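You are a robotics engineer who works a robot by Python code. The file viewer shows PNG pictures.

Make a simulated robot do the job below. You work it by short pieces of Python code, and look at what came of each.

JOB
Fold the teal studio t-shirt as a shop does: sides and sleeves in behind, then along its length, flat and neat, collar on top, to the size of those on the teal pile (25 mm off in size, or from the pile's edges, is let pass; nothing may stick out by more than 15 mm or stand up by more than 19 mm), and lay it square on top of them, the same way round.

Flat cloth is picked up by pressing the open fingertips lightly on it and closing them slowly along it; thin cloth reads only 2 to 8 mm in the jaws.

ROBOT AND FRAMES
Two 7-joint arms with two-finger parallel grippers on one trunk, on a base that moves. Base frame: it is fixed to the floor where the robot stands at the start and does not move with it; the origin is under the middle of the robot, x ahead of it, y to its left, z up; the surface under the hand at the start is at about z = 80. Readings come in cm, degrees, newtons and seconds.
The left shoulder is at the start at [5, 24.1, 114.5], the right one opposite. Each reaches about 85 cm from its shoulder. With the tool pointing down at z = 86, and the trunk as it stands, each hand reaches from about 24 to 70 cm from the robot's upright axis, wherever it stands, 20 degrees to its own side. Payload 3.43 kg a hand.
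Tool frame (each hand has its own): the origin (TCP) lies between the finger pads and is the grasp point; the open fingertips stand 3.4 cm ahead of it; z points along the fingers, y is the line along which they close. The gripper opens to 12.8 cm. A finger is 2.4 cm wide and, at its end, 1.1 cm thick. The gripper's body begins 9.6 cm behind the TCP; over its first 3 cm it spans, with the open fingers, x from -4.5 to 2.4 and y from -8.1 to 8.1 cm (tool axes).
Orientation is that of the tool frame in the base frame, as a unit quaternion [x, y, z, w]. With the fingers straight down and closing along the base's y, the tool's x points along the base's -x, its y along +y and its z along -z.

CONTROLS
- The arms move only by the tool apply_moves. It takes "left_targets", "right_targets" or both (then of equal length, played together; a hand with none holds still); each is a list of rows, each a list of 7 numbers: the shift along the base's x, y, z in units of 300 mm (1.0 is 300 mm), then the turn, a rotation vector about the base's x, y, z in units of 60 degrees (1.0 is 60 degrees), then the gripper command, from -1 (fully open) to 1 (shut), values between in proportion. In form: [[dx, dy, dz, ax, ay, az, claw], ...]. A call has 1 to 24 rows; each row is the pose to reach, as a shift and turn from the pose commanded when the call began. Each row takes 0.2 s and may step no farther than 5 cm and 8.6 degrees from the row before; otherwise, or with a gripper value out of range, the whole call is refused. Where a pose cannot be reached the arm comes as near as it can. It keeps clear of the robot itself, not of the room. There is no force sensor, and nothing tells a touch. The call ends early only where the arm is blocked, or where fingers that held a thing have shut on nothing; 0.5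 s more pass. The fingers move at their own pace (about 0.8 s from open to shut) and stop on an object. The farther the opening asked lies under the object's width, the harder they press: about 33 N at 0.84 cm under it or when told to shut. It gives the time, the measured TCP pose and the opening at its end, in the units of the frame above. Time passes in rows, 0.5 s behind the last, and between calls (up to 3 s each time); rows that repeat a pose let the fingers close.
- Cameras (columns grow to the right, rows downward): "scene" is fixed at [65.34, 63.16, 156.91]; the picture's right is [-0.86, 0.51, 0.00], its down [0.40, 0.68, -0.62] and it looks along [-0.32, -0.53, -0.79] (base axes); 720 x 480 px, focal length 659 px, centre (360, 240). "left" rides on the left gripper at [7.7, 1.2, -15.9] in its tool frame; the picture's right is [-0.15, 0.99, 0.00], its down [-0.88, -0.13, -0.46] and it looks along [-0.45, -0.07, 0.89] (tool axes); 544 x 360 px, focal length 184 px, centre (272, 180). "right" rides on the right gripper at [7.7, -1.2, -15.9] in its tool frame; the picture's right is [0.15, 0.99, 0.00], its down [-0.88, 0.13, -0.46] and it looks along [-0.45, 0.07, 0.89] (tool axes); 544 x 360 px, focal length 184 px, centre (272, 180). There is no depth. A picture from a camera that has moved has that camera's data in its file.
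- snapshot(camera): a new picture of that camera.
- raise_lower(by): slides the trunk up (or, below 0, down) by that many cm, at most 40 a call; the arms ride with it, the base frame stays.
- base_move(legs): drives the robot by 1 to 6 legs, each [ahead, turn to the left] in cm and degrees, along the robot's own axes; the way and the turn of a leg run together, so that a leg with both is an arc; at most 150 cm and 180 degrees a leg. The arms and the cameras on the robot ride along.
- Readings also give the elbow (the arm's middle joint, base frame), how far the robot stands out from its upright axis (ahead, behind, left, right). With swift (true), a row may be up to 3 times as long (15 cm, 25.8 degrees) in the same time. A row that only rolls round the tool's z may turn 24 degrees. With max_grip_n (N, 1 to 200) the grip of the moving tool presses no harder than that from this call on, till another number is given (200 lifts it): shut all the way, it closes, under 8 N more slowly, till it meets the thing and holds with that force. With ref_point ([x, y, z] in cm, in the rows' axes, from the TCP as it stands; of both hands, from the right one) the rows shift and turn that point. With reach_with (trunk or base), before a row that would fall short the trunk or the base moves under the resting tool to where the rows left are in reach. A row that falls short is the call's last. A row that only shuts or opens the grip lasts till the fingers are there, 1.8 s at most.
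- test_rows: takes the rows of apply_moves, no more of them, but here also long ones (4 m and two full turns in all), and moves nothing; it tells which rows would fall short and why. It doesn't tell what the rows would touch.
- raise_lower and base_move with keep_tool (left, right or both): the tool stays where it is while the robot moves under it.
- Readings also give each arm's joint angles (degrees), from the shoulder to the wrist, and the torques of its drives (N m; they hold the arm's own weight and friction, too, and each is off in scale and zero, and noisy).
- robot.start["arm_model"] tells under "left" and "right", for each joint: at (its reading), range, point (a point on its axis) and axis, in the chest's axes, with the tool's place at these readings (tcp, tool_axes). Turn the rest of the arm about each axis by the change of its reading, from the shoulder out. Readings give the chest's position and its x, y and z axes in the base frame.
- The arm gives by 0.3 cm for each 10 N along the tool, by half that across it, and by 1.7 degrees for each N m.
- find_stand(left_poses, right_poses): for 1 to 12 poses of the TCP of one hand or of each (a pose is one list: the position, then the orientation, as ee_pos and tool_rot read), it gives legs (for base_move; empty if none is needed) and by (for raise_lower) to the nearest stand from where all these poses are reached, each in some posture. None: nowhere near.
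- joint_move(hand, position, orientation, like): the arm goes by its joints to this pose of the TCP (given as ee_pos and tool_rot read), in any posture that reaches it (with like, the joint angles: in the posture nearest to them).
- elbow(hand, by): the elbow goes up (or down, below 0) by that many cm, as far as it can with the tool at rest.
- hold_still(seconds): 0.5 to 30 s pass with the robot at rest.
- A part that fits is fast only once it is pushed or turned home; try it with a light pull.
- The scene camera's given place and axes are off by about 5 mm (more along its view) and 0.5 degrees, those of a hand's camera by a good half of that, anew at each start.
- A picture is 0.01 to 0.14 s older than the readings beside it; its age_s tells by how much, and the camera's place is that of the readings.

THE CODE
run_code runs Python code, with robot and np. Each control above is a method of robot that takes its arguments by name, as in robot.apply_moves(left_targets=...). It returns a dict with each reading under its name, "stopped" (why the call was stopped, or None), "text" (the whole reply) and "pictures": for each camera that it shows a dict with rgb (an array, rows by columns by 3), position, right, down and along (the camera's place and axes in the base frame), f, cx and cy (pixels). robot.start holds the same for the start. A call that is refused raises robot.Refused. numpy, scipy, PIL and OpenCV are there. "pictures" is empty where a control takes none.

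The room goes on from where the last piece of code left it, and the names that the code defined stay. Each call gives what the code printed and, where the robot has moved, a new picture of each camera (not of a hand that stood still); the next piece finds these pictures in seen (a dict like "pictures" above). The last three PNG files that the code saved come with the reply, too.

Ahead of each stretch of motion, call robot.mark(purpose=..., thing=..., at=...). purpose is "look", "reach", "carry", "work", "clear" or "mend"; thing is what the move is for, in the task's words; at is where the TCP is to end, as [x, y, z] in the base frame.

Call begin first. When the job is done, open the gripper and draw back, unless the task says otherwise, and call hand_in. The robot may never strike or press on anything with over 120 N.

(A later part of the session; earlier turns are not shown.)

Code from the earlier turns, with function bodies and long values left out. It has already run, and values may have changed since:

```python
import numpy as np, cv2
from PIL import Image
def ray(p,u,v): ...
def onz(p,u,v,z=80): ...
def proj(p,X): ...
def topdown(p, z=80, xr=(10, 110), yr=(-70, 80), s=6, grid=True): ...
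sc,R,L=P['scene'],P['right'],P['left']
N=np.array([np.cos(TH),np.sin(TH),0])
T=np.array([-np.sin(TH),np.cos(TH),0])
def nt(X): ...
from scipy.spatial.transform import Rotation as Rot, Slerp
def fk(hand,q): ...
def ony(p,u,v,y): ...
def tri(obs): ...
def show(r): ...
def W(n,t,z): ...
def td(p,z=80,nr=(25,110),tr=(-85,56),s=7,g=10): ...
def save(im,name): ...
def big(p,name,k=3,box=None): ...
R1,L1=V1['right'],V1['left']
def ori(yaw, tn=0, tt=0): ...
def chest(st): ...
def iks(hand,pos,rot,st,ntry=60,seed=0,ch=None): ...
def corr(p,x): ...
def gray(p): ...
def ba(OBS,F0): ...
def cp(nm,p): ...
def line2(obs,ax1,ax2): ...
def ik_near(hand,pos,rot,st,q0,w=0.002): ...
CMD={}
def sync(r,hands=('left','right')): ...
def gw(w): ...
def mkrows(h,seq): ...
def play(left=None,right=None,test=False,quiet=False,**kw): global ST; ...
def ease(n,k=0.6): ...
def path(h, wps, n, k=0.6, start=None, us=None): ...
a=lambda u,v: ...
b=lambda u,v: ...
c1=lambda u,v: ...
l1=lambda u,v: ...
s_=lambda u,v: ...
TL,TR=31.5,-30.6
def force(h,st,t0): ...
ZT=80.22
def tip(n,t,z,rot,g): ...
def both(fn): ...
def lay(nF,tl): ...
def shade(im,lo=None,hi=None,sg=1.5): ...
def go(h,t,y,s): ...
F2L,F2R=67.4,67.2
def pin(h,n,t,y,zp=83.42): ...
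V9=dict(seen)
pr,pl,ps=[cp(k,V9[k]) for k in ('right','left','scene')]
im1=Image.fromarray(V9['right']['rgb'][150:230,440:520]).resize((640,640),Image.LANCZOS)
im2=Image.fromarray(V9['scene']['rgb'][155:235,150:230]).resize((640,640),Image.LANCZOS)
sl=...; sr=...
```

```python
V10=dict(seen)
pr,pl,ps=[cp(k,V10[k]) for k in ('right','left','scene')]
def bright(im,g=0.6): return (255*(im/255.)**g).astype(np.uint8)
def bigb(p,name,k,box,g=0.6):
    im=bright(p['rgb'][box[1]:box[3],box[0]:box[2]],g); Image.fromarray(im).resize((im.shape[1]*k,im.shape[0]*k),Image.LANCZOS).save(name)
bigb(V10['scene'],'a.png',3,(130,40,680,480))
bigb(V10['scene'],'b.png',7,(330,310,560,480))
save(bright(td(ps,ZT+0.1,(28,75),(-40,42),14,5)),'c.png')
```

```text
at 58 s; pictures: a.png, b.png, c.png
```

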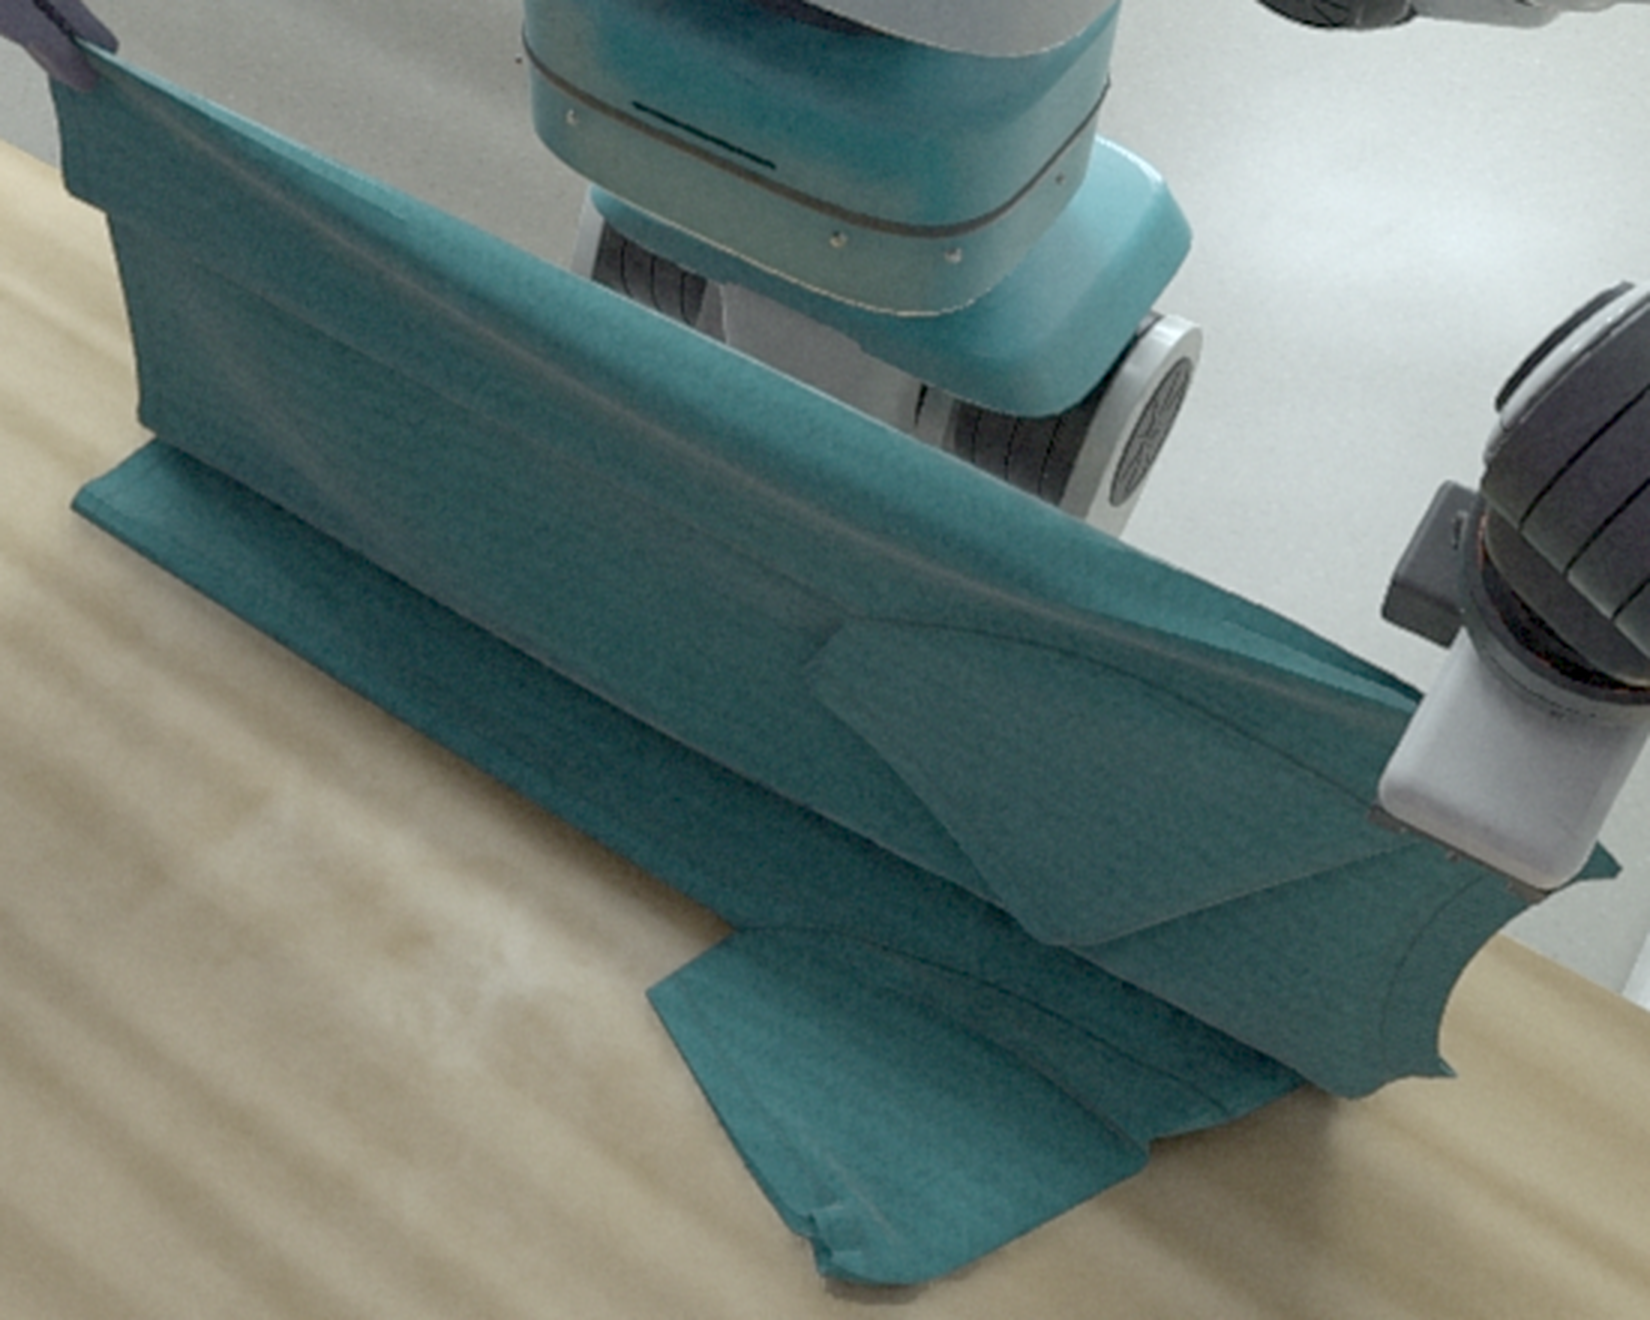

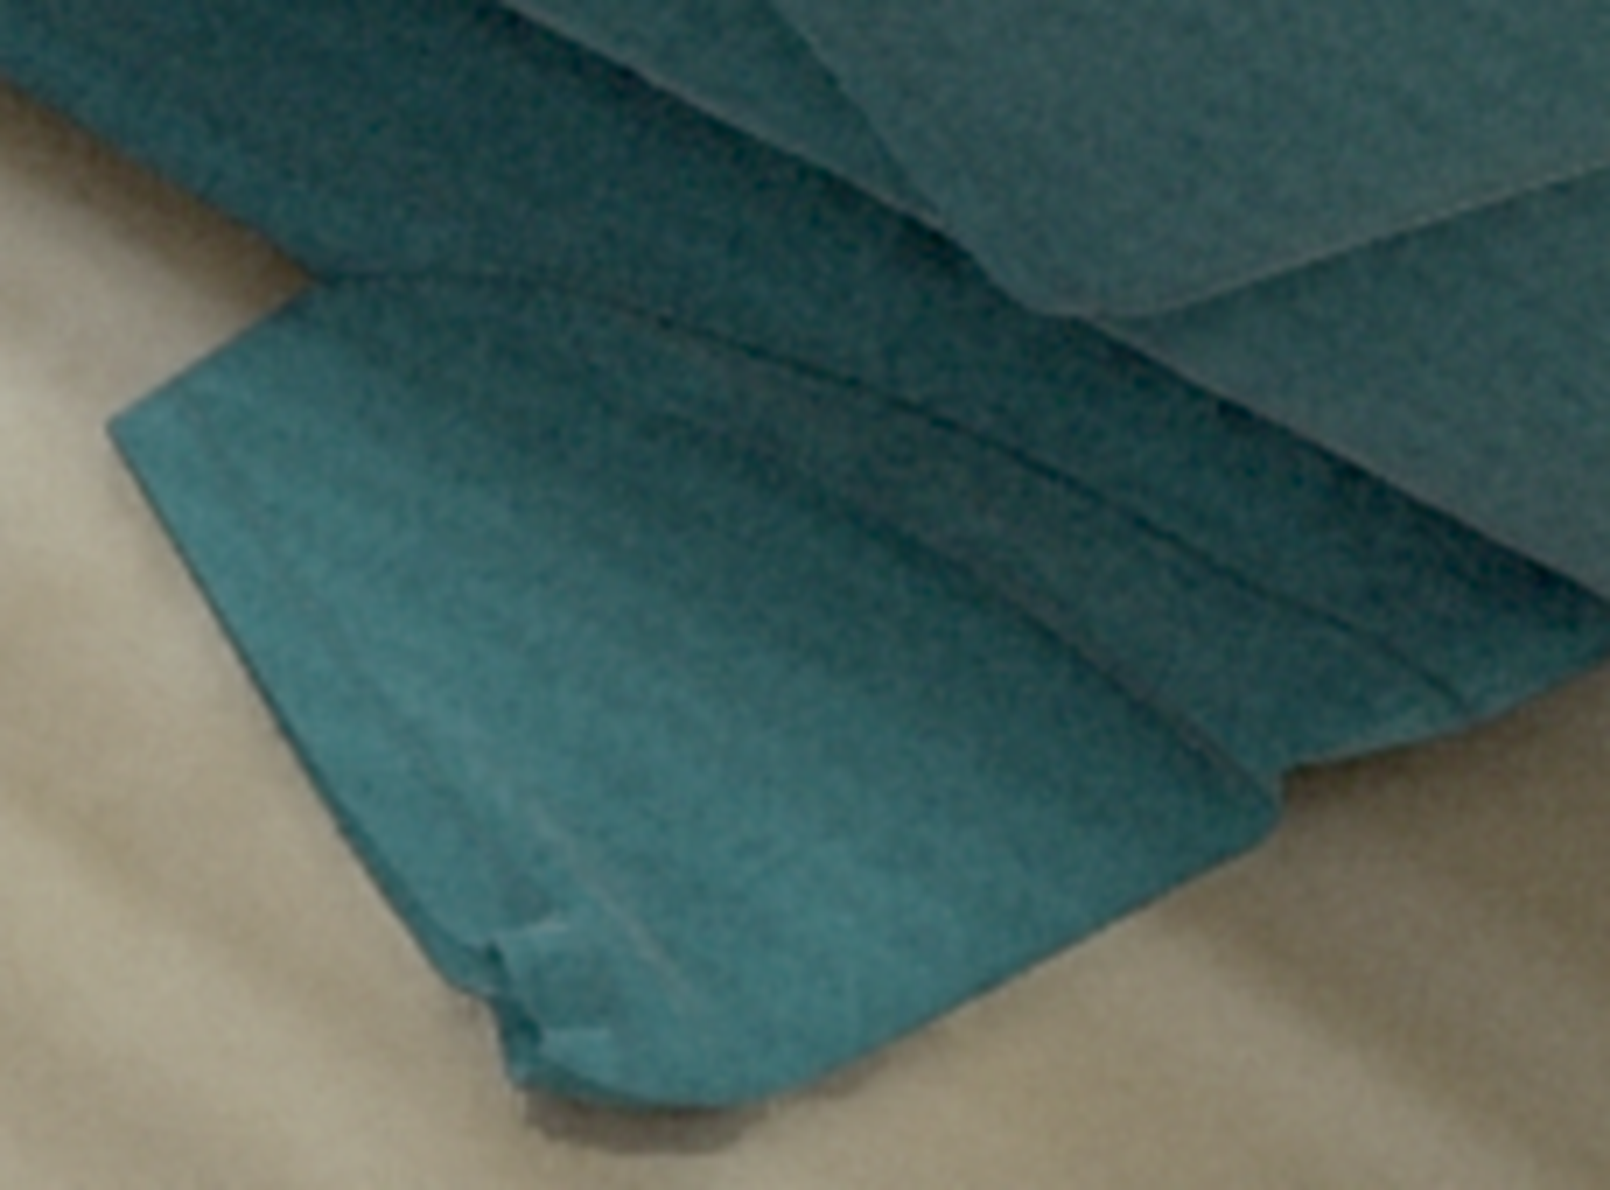

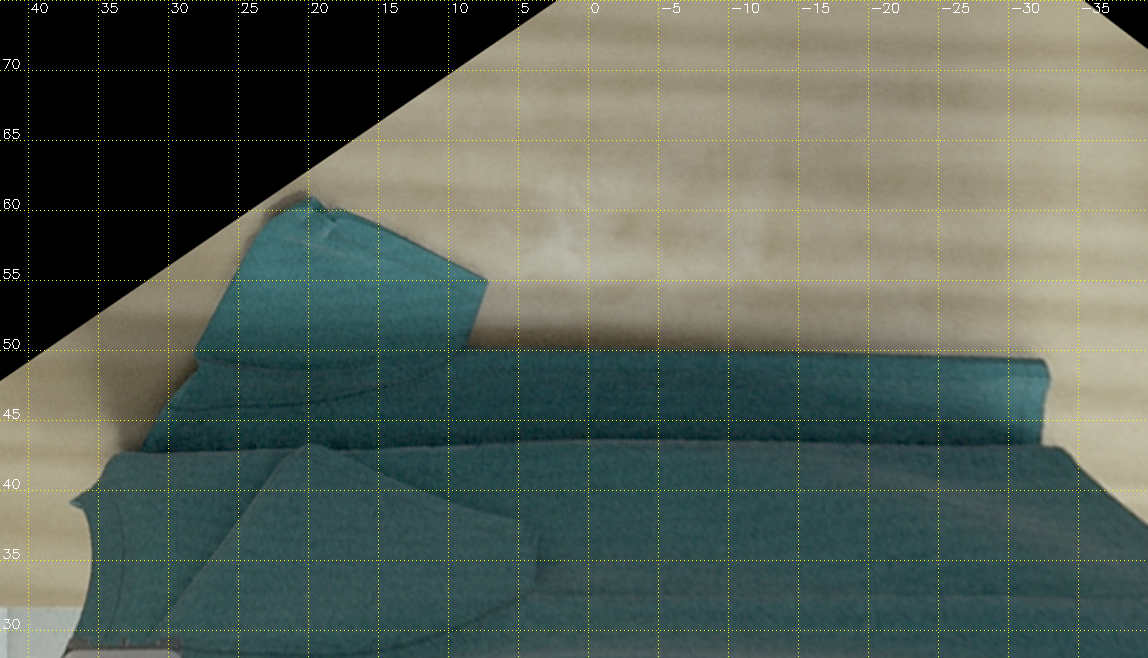

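```python
def lay2(tl,nT=66.2):
    return both(lambda h,t,y,s: path(h,[tip(43.5,t+s*0.25,102.3,ori(y,-24),1),tip(50.2,t+s*0.25,95.4,ori(y,-24),1),tip(57,t+s*0.25,88.3,ori(y,(-24+tl)/2-2),1),tip(62.5,t+s*0.2,83.1,ori(y,tl-2),1),tip(nT+0.1*s,t+s*0.1,81.0,ori(y,tl),1)],22,k=0.75))
for tl in (-20,-16,-13,-10,-7):
    sl,sr=lay2(tl); print(tl,end=' ')
    if 'every row' in play(sl,sr,test=True): break
robot.mark(purpose='work',thing='teal studio t-shirt: fold the far side and sleeve in behind',at=sr[-1][0].tolist())
r=play(sl,sr)
```

```text
-20 left hand would fall short: row 19, 20, 21, 22 (row 19: joint 4 at its end (1 is at the shoulder); short by 1.4 cm and 0.0 degrees; no clear posture reaches the last pose from here; it does with the base 10.0 cm ahead and 0.0 to the left; it does with the tool turned by [27.0, -11.0, -7.0] degrees about the base axes; with reach_with the robot looks for a place from which the rows are in reach)
right hand would fall short: row 22 (row 22: the arm is stretched; short by 0.3 cm and 0.0 degrees; the last pose is in reach with the trunk moved by -5.0 cm; with reach_with the robot looks for a place from which the rows are in reach)
-16 left hand would fall short: row 21, 22 (row 21: the arm is stretched; short by 0.7 cm and 0.0 degrees; no clear posture reaches the last pose from here; it does with the base 10.0 cm ahead and 0.0 to the left; it does with the tool turned by [14.0, -5.0, -3.0] degrees about the base axes; with reach_with the robot looks for a place from which the rows are in reach)
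-13 every row is in reach
left err 0.12 0.5
right err 0.05 0.4
stopped None
t 64.2
robot x, y, heading [13.73, -6.14, 24.6]
stands out [68.0, 28.0, 53.0, 37.0]
chest position [13.64, -6.05, 114.68]
left nt [67.  31.5 84.2] w 0.5 elbow [ 43.2  25.6 112.8] q [88.1, 27.9, -118.8, 22.1, 115.5, -90.3, -97.5]
right nt [ 66.9 -30.7  84.4] w 0.44 elbow [ 45.1 -41.8 113.5] q [89.0, 15.2, -107.6, 42.8, 108.4, -89.2, -64.8]
at 64 s; pictures: scene, right, left
```

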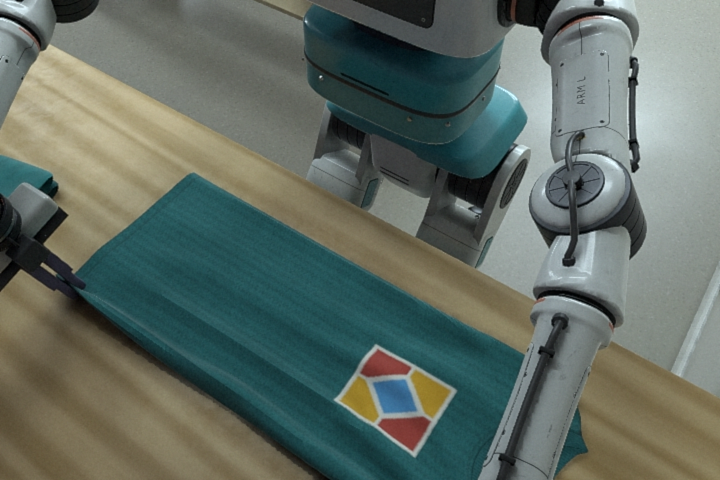

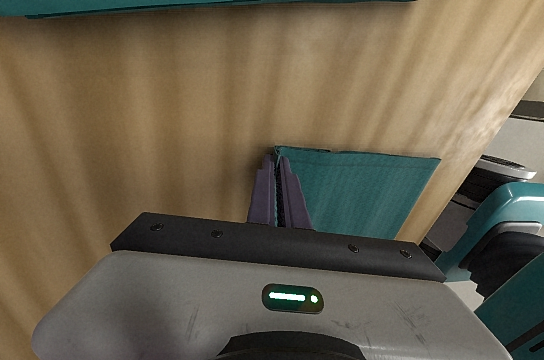

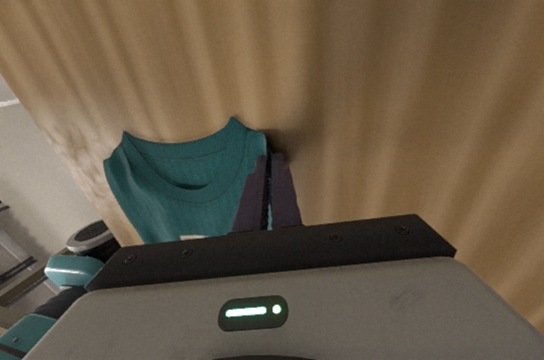

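```python
V11=dict(seen)
pr,pl,ps=[cp(k,V11[k]) for k in ('right','left','scene')]
bigb(V11['scene'],'a.png',3,(40,150,620,480),0.75)
save(bright(td(ps,ZT+0.6,(32,78),(-40,42),16,5),0.75),'b.png')
im1=Image.fromarray(bright(V11['right']['rgb'][130:250,260:450],.75)).resize((1140,720),Image.LANCZOS)
im2=Image.fromarray(bright(V11['left']['rgb'][110:250,95:285],.75)).resize((1140,840),Image.LANCZOS)
save(np.vstack([np.array(im1),np.array(im2)]),'c.png')
```

```text
at 64 s; pictures: a.png, b.png, c.png
```

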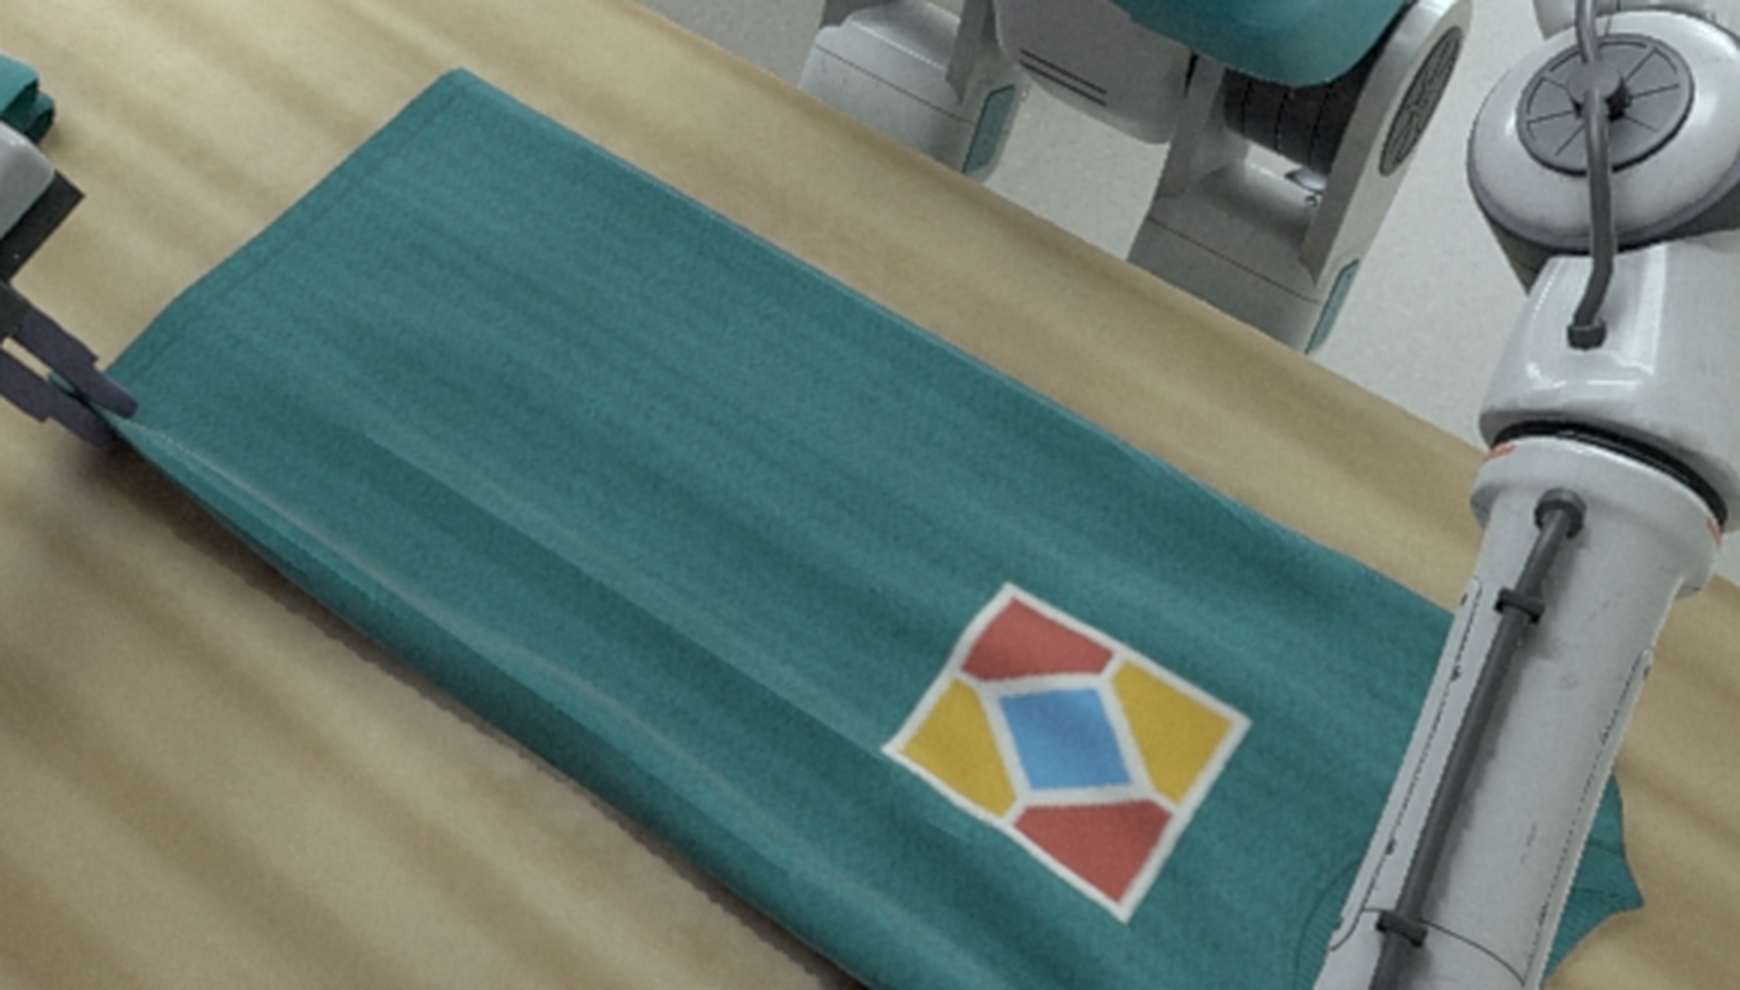

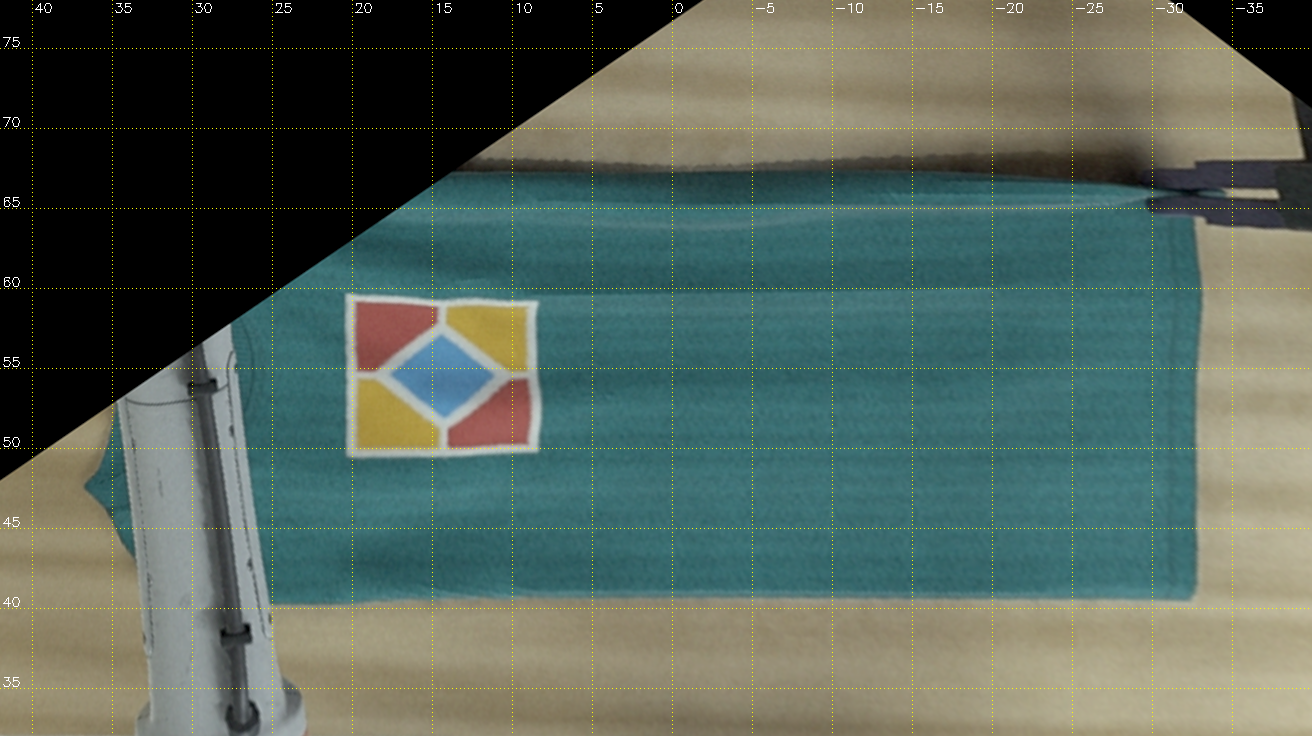

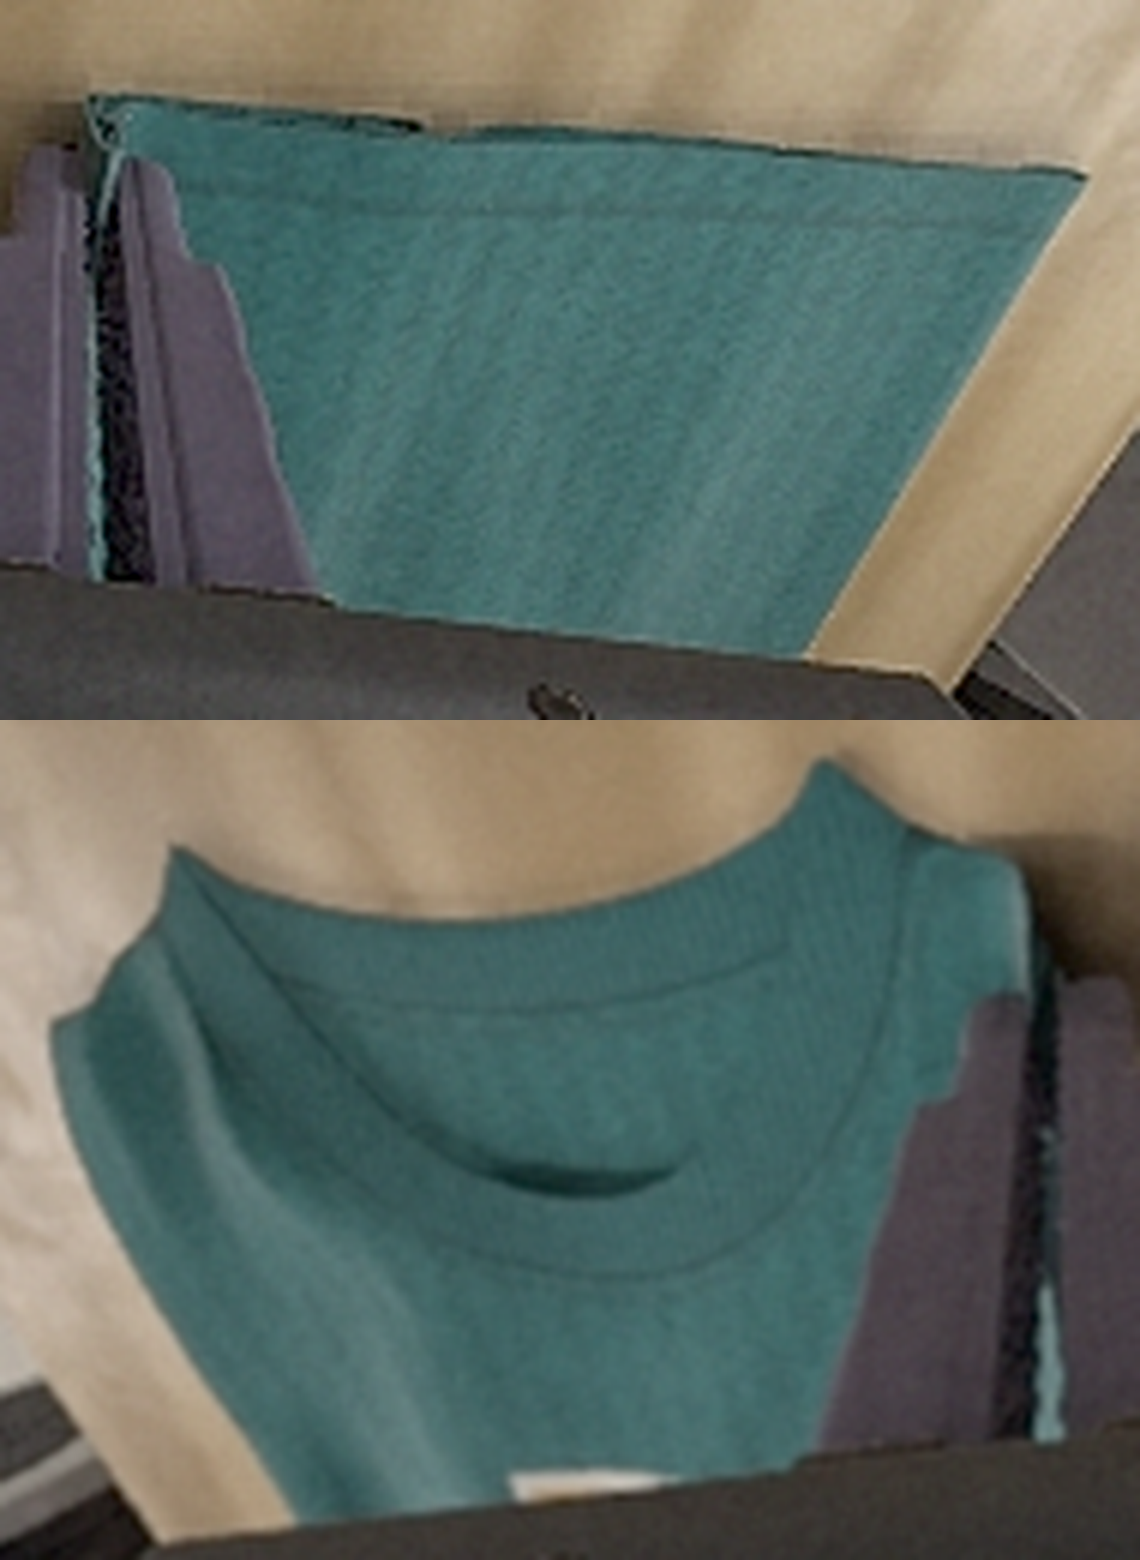

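```python
def fing(nf,t,z,y,tl,w):
    # pose with the centre of the inner (near) fingertip at nf,z
    rot=ori(y,tl); d=(Rot.from_rotvec(-T*np.radians(tl))).apply(N); c=W(nf,t,z)+d*(w/2+0.55)
    return (c-3.4*rot.as_matrix()[:,2],rot,gw(w))
def wipe(h,t,y,s):
    p0,r0=CMD[h]; o=0.1*s
    sq=[(p0+[0,0,0.1],r0,gw(1.6))]
    sq+=[fing(65.3+o,t,81.05,y,-10.5,2.0),fing(66.0+o,t,81.0,y,-8,2.4),fing(66.7+o,t,80.95,y,-5,2.8),fing(67.3+o,t,80.8,y,-3,3.2),fing(67.6+o,t,80.55,y,-2,3.2),fing(67.6+o,t,80.5,y,-2,3.2)]
    sq+=path(h,[fing(67.4,t,84,y,-1,4),fing(62,t,91,y,0,6),fing(56,t,96,y,0,6)],10,start=sq[-1])
    return sq
sl,sr=both(wipe)
robot.mark(purpose='clear',thing='teal studio t-shirt: smooth the far fold and let go',at=sr[-1][0].tolist())
if 'every row' in play(sl,sr,test=True): r=play(sl,sr)
```

```text
every row is in reach
left err 0.1 0.7
right err 0.06 0.1
stopped None
t 68.2
robot x, y, heading [13.73, -6.14, 24.6]
stands out [56.0, 28.0, 57.0, 48.0]
chest position [13.64, -6.04, 114.5]
left nt [59.5 31.4 99.4] w 6.04 elbow [ 30.2  38.8 122.5] q [121.5, 60.2, -120.3, 81.6, 105.3, -89.4, -71.9]
right nt [ 59.5 -30.7  99.4] w 6.0 elbow [ 38.9 -52.4 123.8] q [112.1, 36.7, -106.3, 90.3, 107.6, -87.4, -39.8]
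at 68 s; pictures: scene, right, left
```

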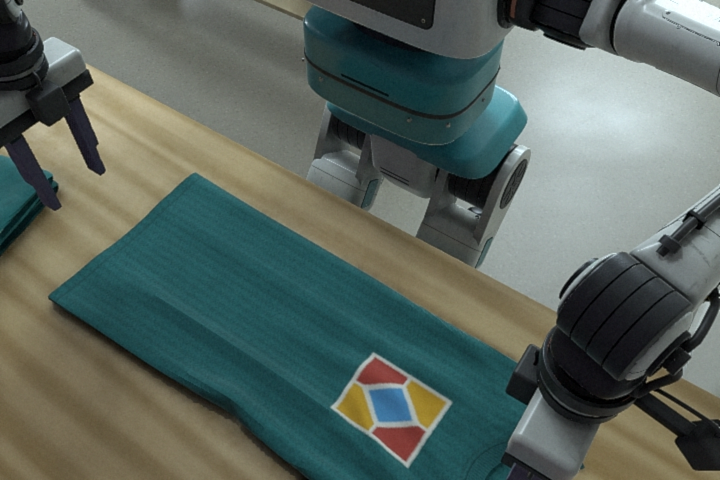

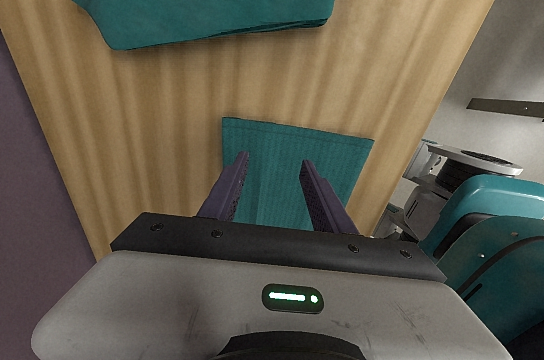

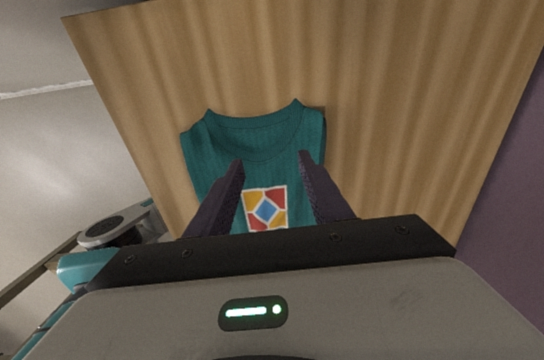

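```python
V12=dict(seen)
pr,pl,ps=[cp(k,V12[k]) for k in ('right','left','scene')]
bigb(V12['scene'],'a.png',3,(30,150,610,480),0.75)
save(np.vstack([bright(td(ps,ZT+0.6,(35,75),(-40,42),16,5),0.75),np.hstack([bright(td(pl,ZT+0.6,(35,75),(1,42),16,5),.75),bright(td(pr,ZT+0.6,(35,75),(-40,1),16,5),.75)])[:,:1312]]),'b.png')
im1=Image.fromarray(bright(V12['right']['rgb'][100:230,205:395],.75)).resize((1140,780),Image.LANCZOS)
im2=Image.fromarray(bright(V12['left']['rgb'][90:240,160:350],.75)).resize((1140,900),Image.LANCZOS)
save(np.vstack([np.array(im1),np.array(im2)]),'c.png')
```

```text
at 68 s; pictures: a.png, b.png, c.png
```

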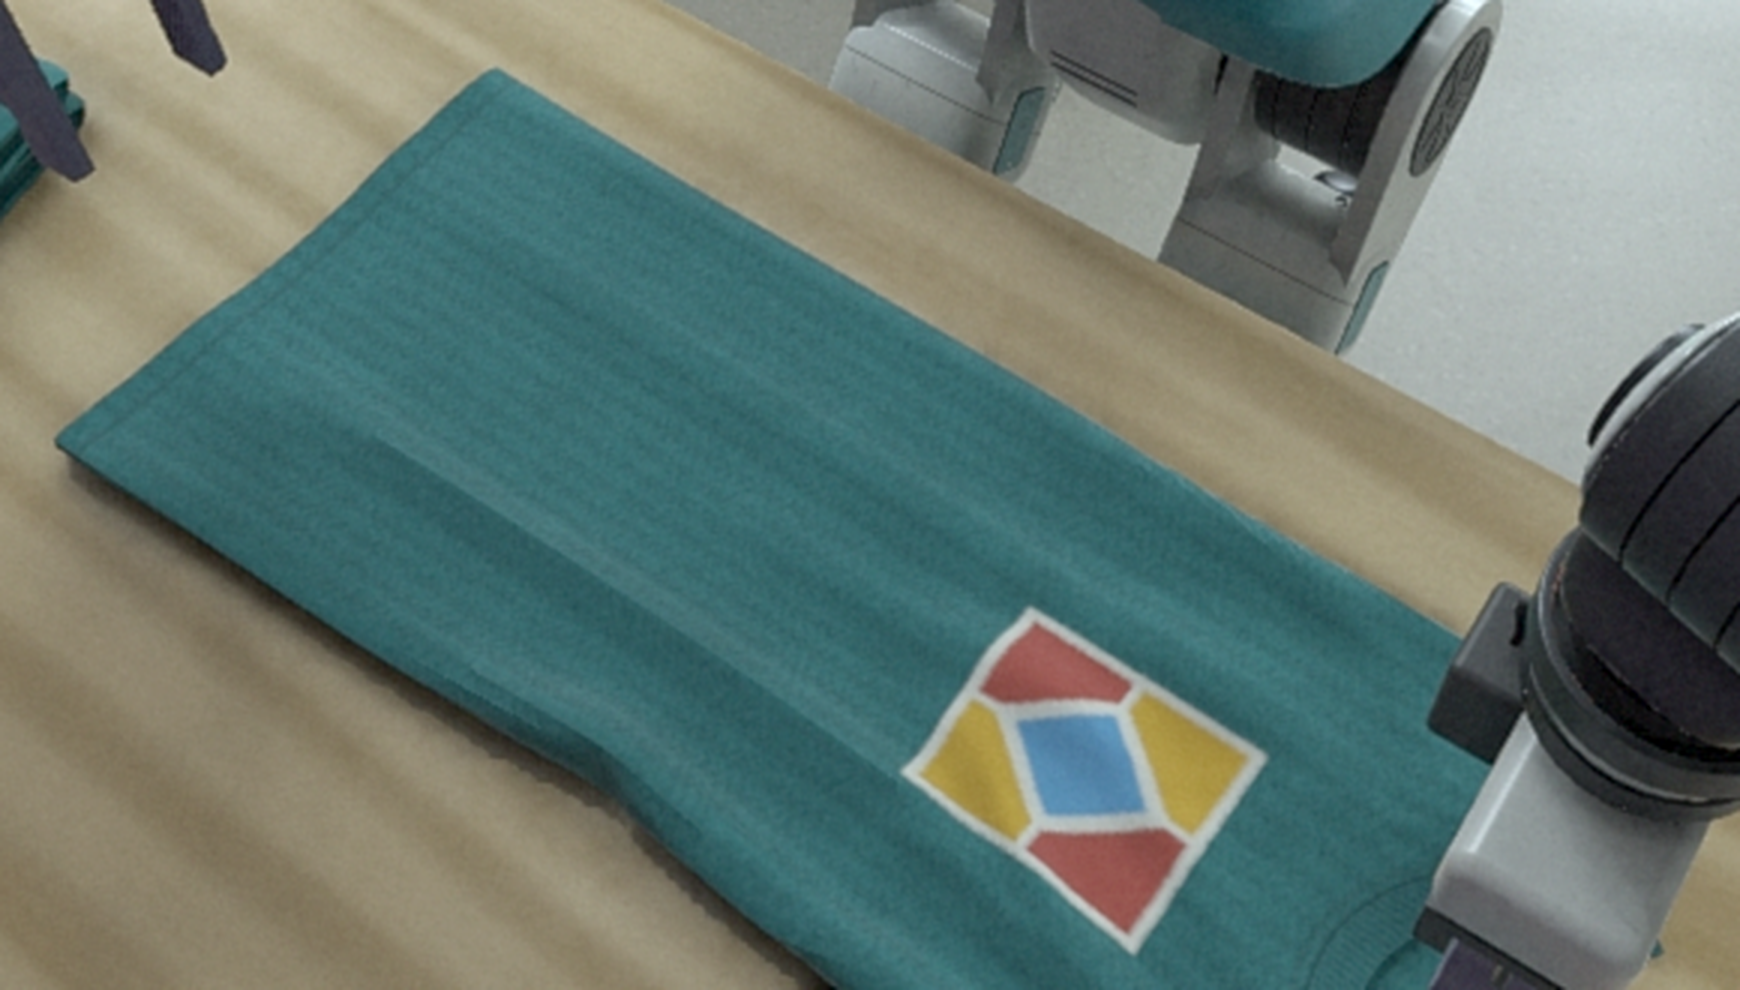

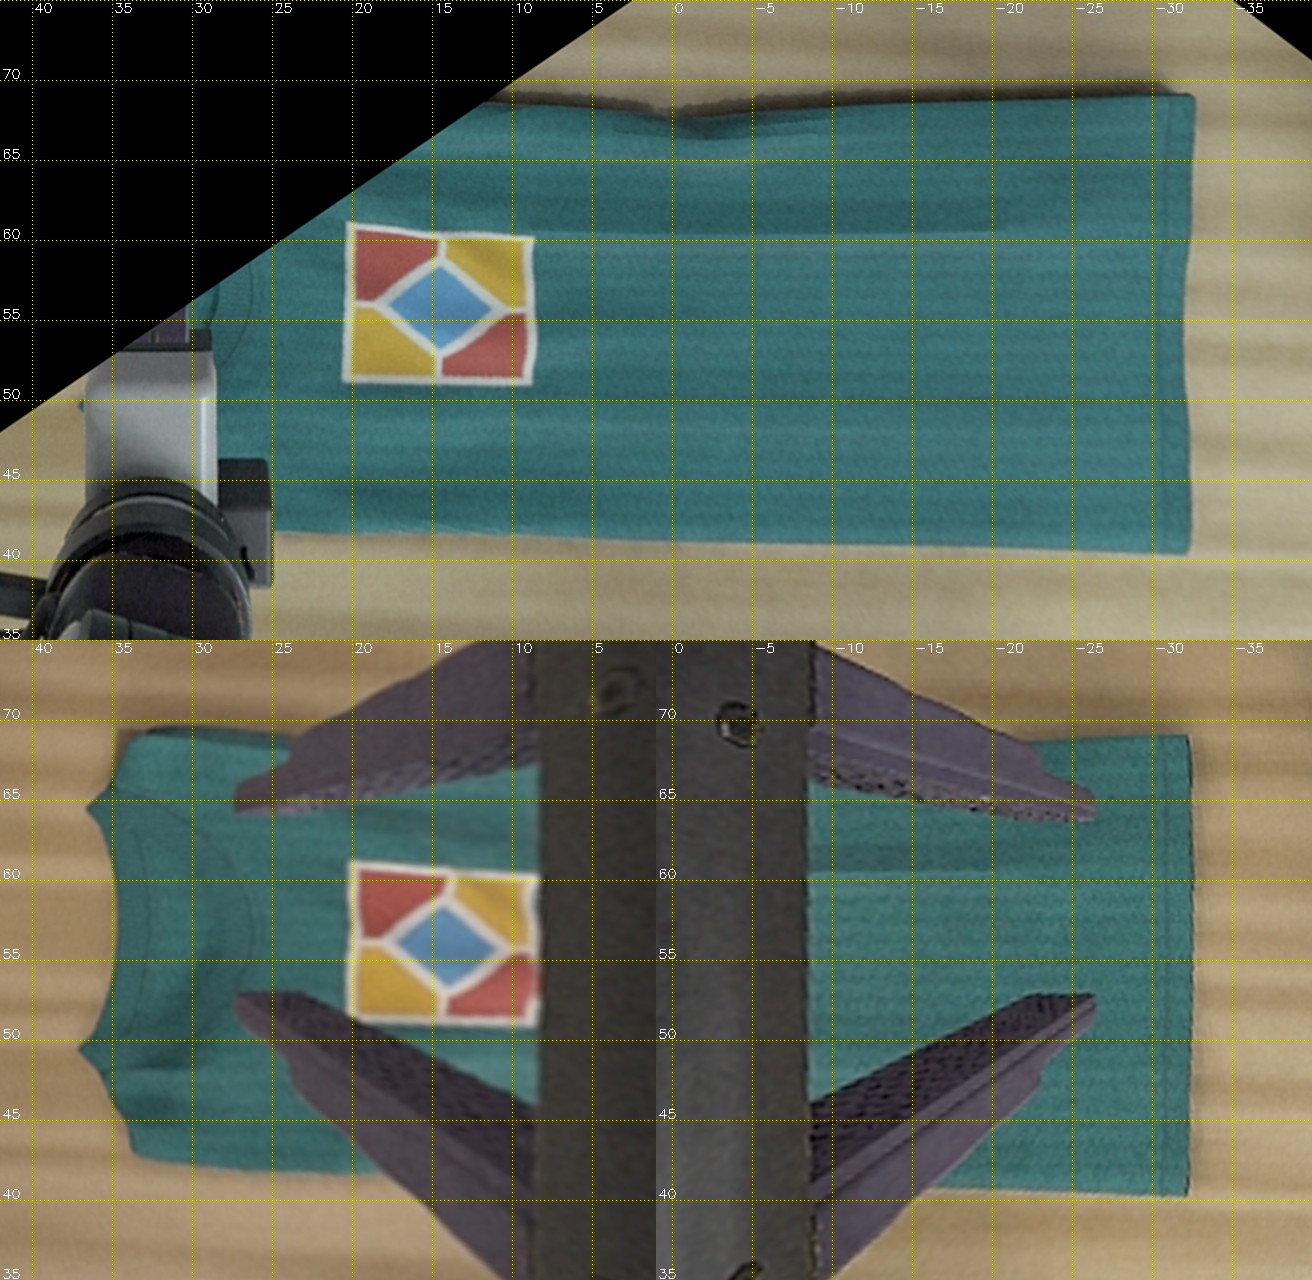

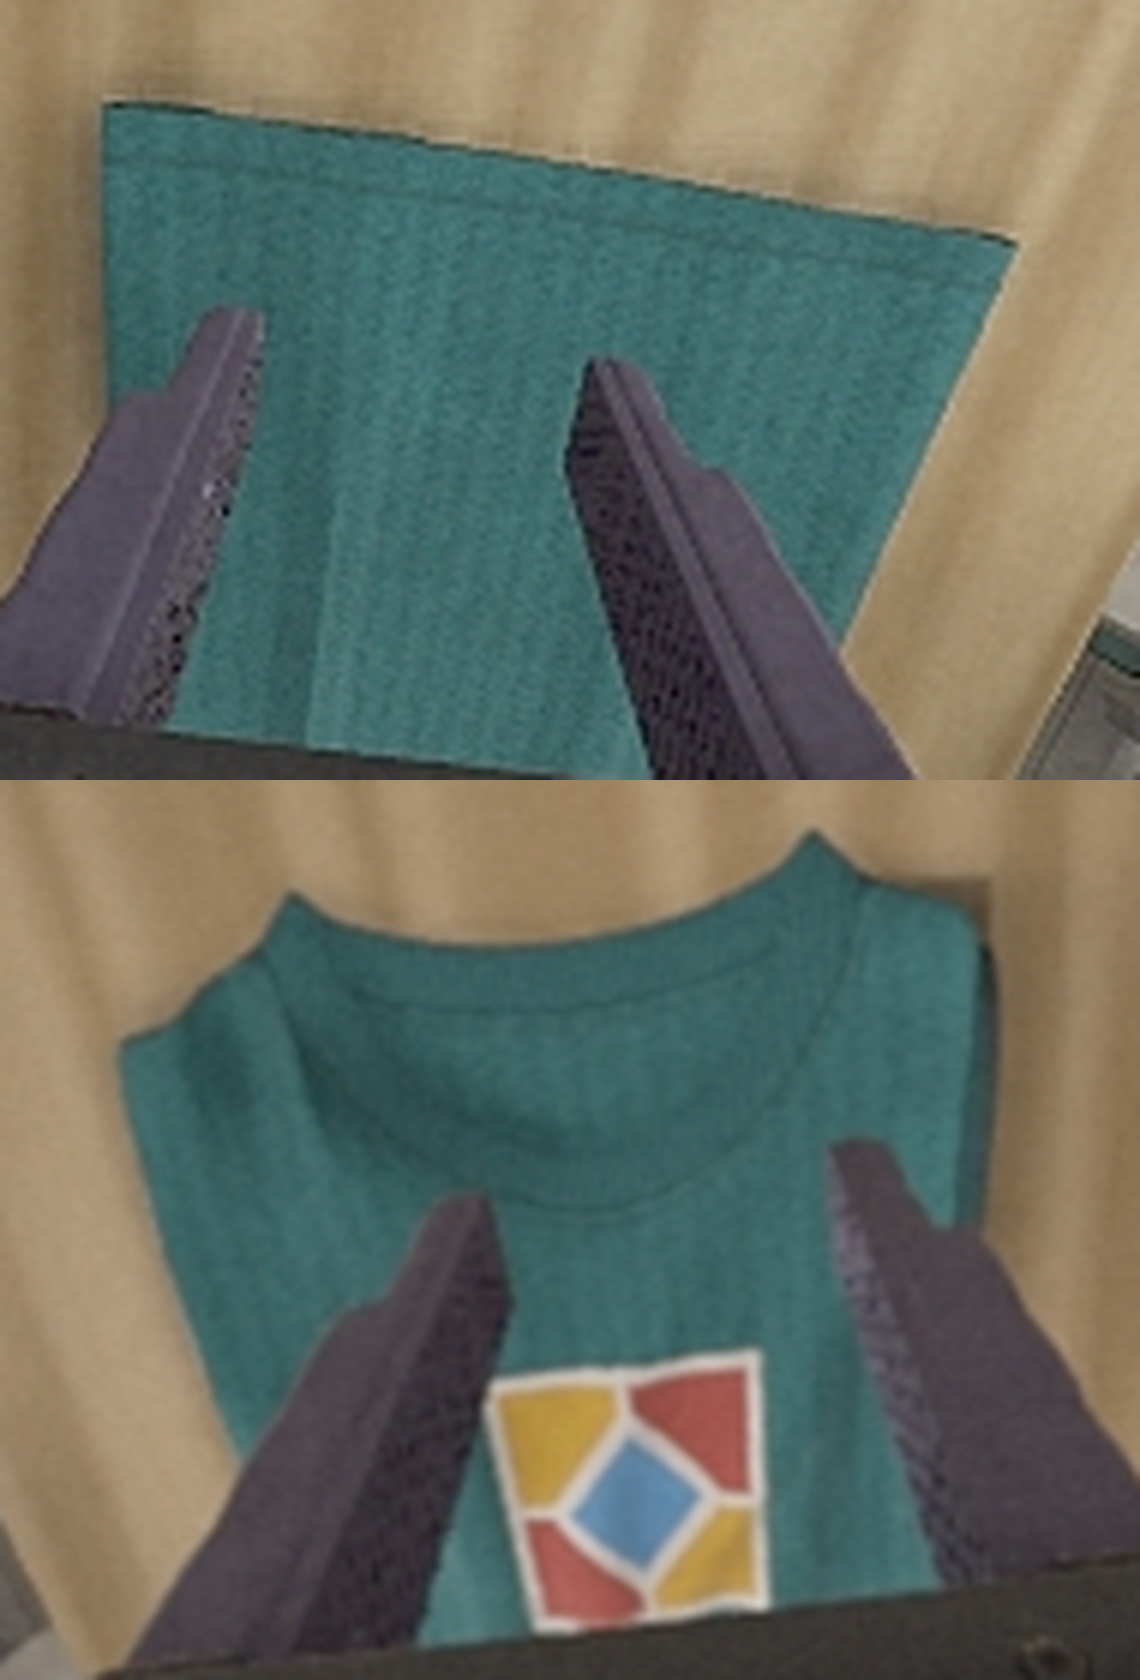

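```python
p=cp('right',V10['right'])
for uv in ((333,88),(378,95),(470,100),(378,70),(385,0),(480,60)): print('desk',uv,[nt(onz(p,*uv,z)).tolist() for z in (0,20)])
p=cp('right',V12['right']); print('desk foot',nt(onz(p,467,105,0)))
p=cp('left',V10['left'])
for uv in ((200,186),(125,220),(115,172),(30,192),(75,106)): print('left things',uv,nt(onz(p,*uv,0)))
print('bar',[nt(onz(cp('right',R),0,211,z)).tolist() for z in (0,40,70)],[nt(onz(cp('right',R),65,181,z)).tolist() for z in (0,40,70)])
save(np.hstack([td(cp('right',R),0,(-120,110),(-260,60),2,20),td(cp('right',V10['right']),0,(-120,110),(-260,60),2,20)]),'a.png')
save(np.hstack([td(cp('scene',sc),0,(-120,110),(-260,60),2,20),td(cp('right',R1),0,(-120,110),(-260,60),2,20)]),'b.png')
big(V10['right'],'c.png',4,(270,0,544,200))
```

```text
desk (333, 88) [[-56.0, -44.3, 0.0], [-38.2, -43.3, 20.0]]
desk (378, 95) [[-108.0, -45.5, -0.0], [-81.7, -44.4, 20.0]]
desk (470, 100) [[-277.4, -59.6, 0.0], [-223.2, -56.2, 20.0]]
desk (378, 70) [[-97.2, -62.8, -0.0], [-72.7, -58.8, 20.0]]
desk (385, 0) [[-80.4, -101.2, 0.0], [-58.7, -90.9, 20.0]]
desk (480, 60) [[-248.0, -96.8, 0.0], [-198.6, -87.2, 20.0]]
desk foot [-53.2 -45.2   0. ]
left things (200, 186) [-106.1  -46.6    0. ]
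left things (125, 220) [-346.4 -147.2    0. ]
left things (115, 172) [-275.8  -40.8    0. ]
left things (30, 192) [-914.8 -155.5   -0. ]
left things (75, 106) [-278.6   51.3    0. ]
bar [[57.7, -262.5, 0.0], [49.8, -184.5, 40.0], [43.8, -126.0, 70.0]] [[50.0, -188.0, 0.0], [44.5, -133.6, 40.0], [40.4, -92.8, 70.0]]
at 68 s; pictures: a.png, b.png, c.png
```

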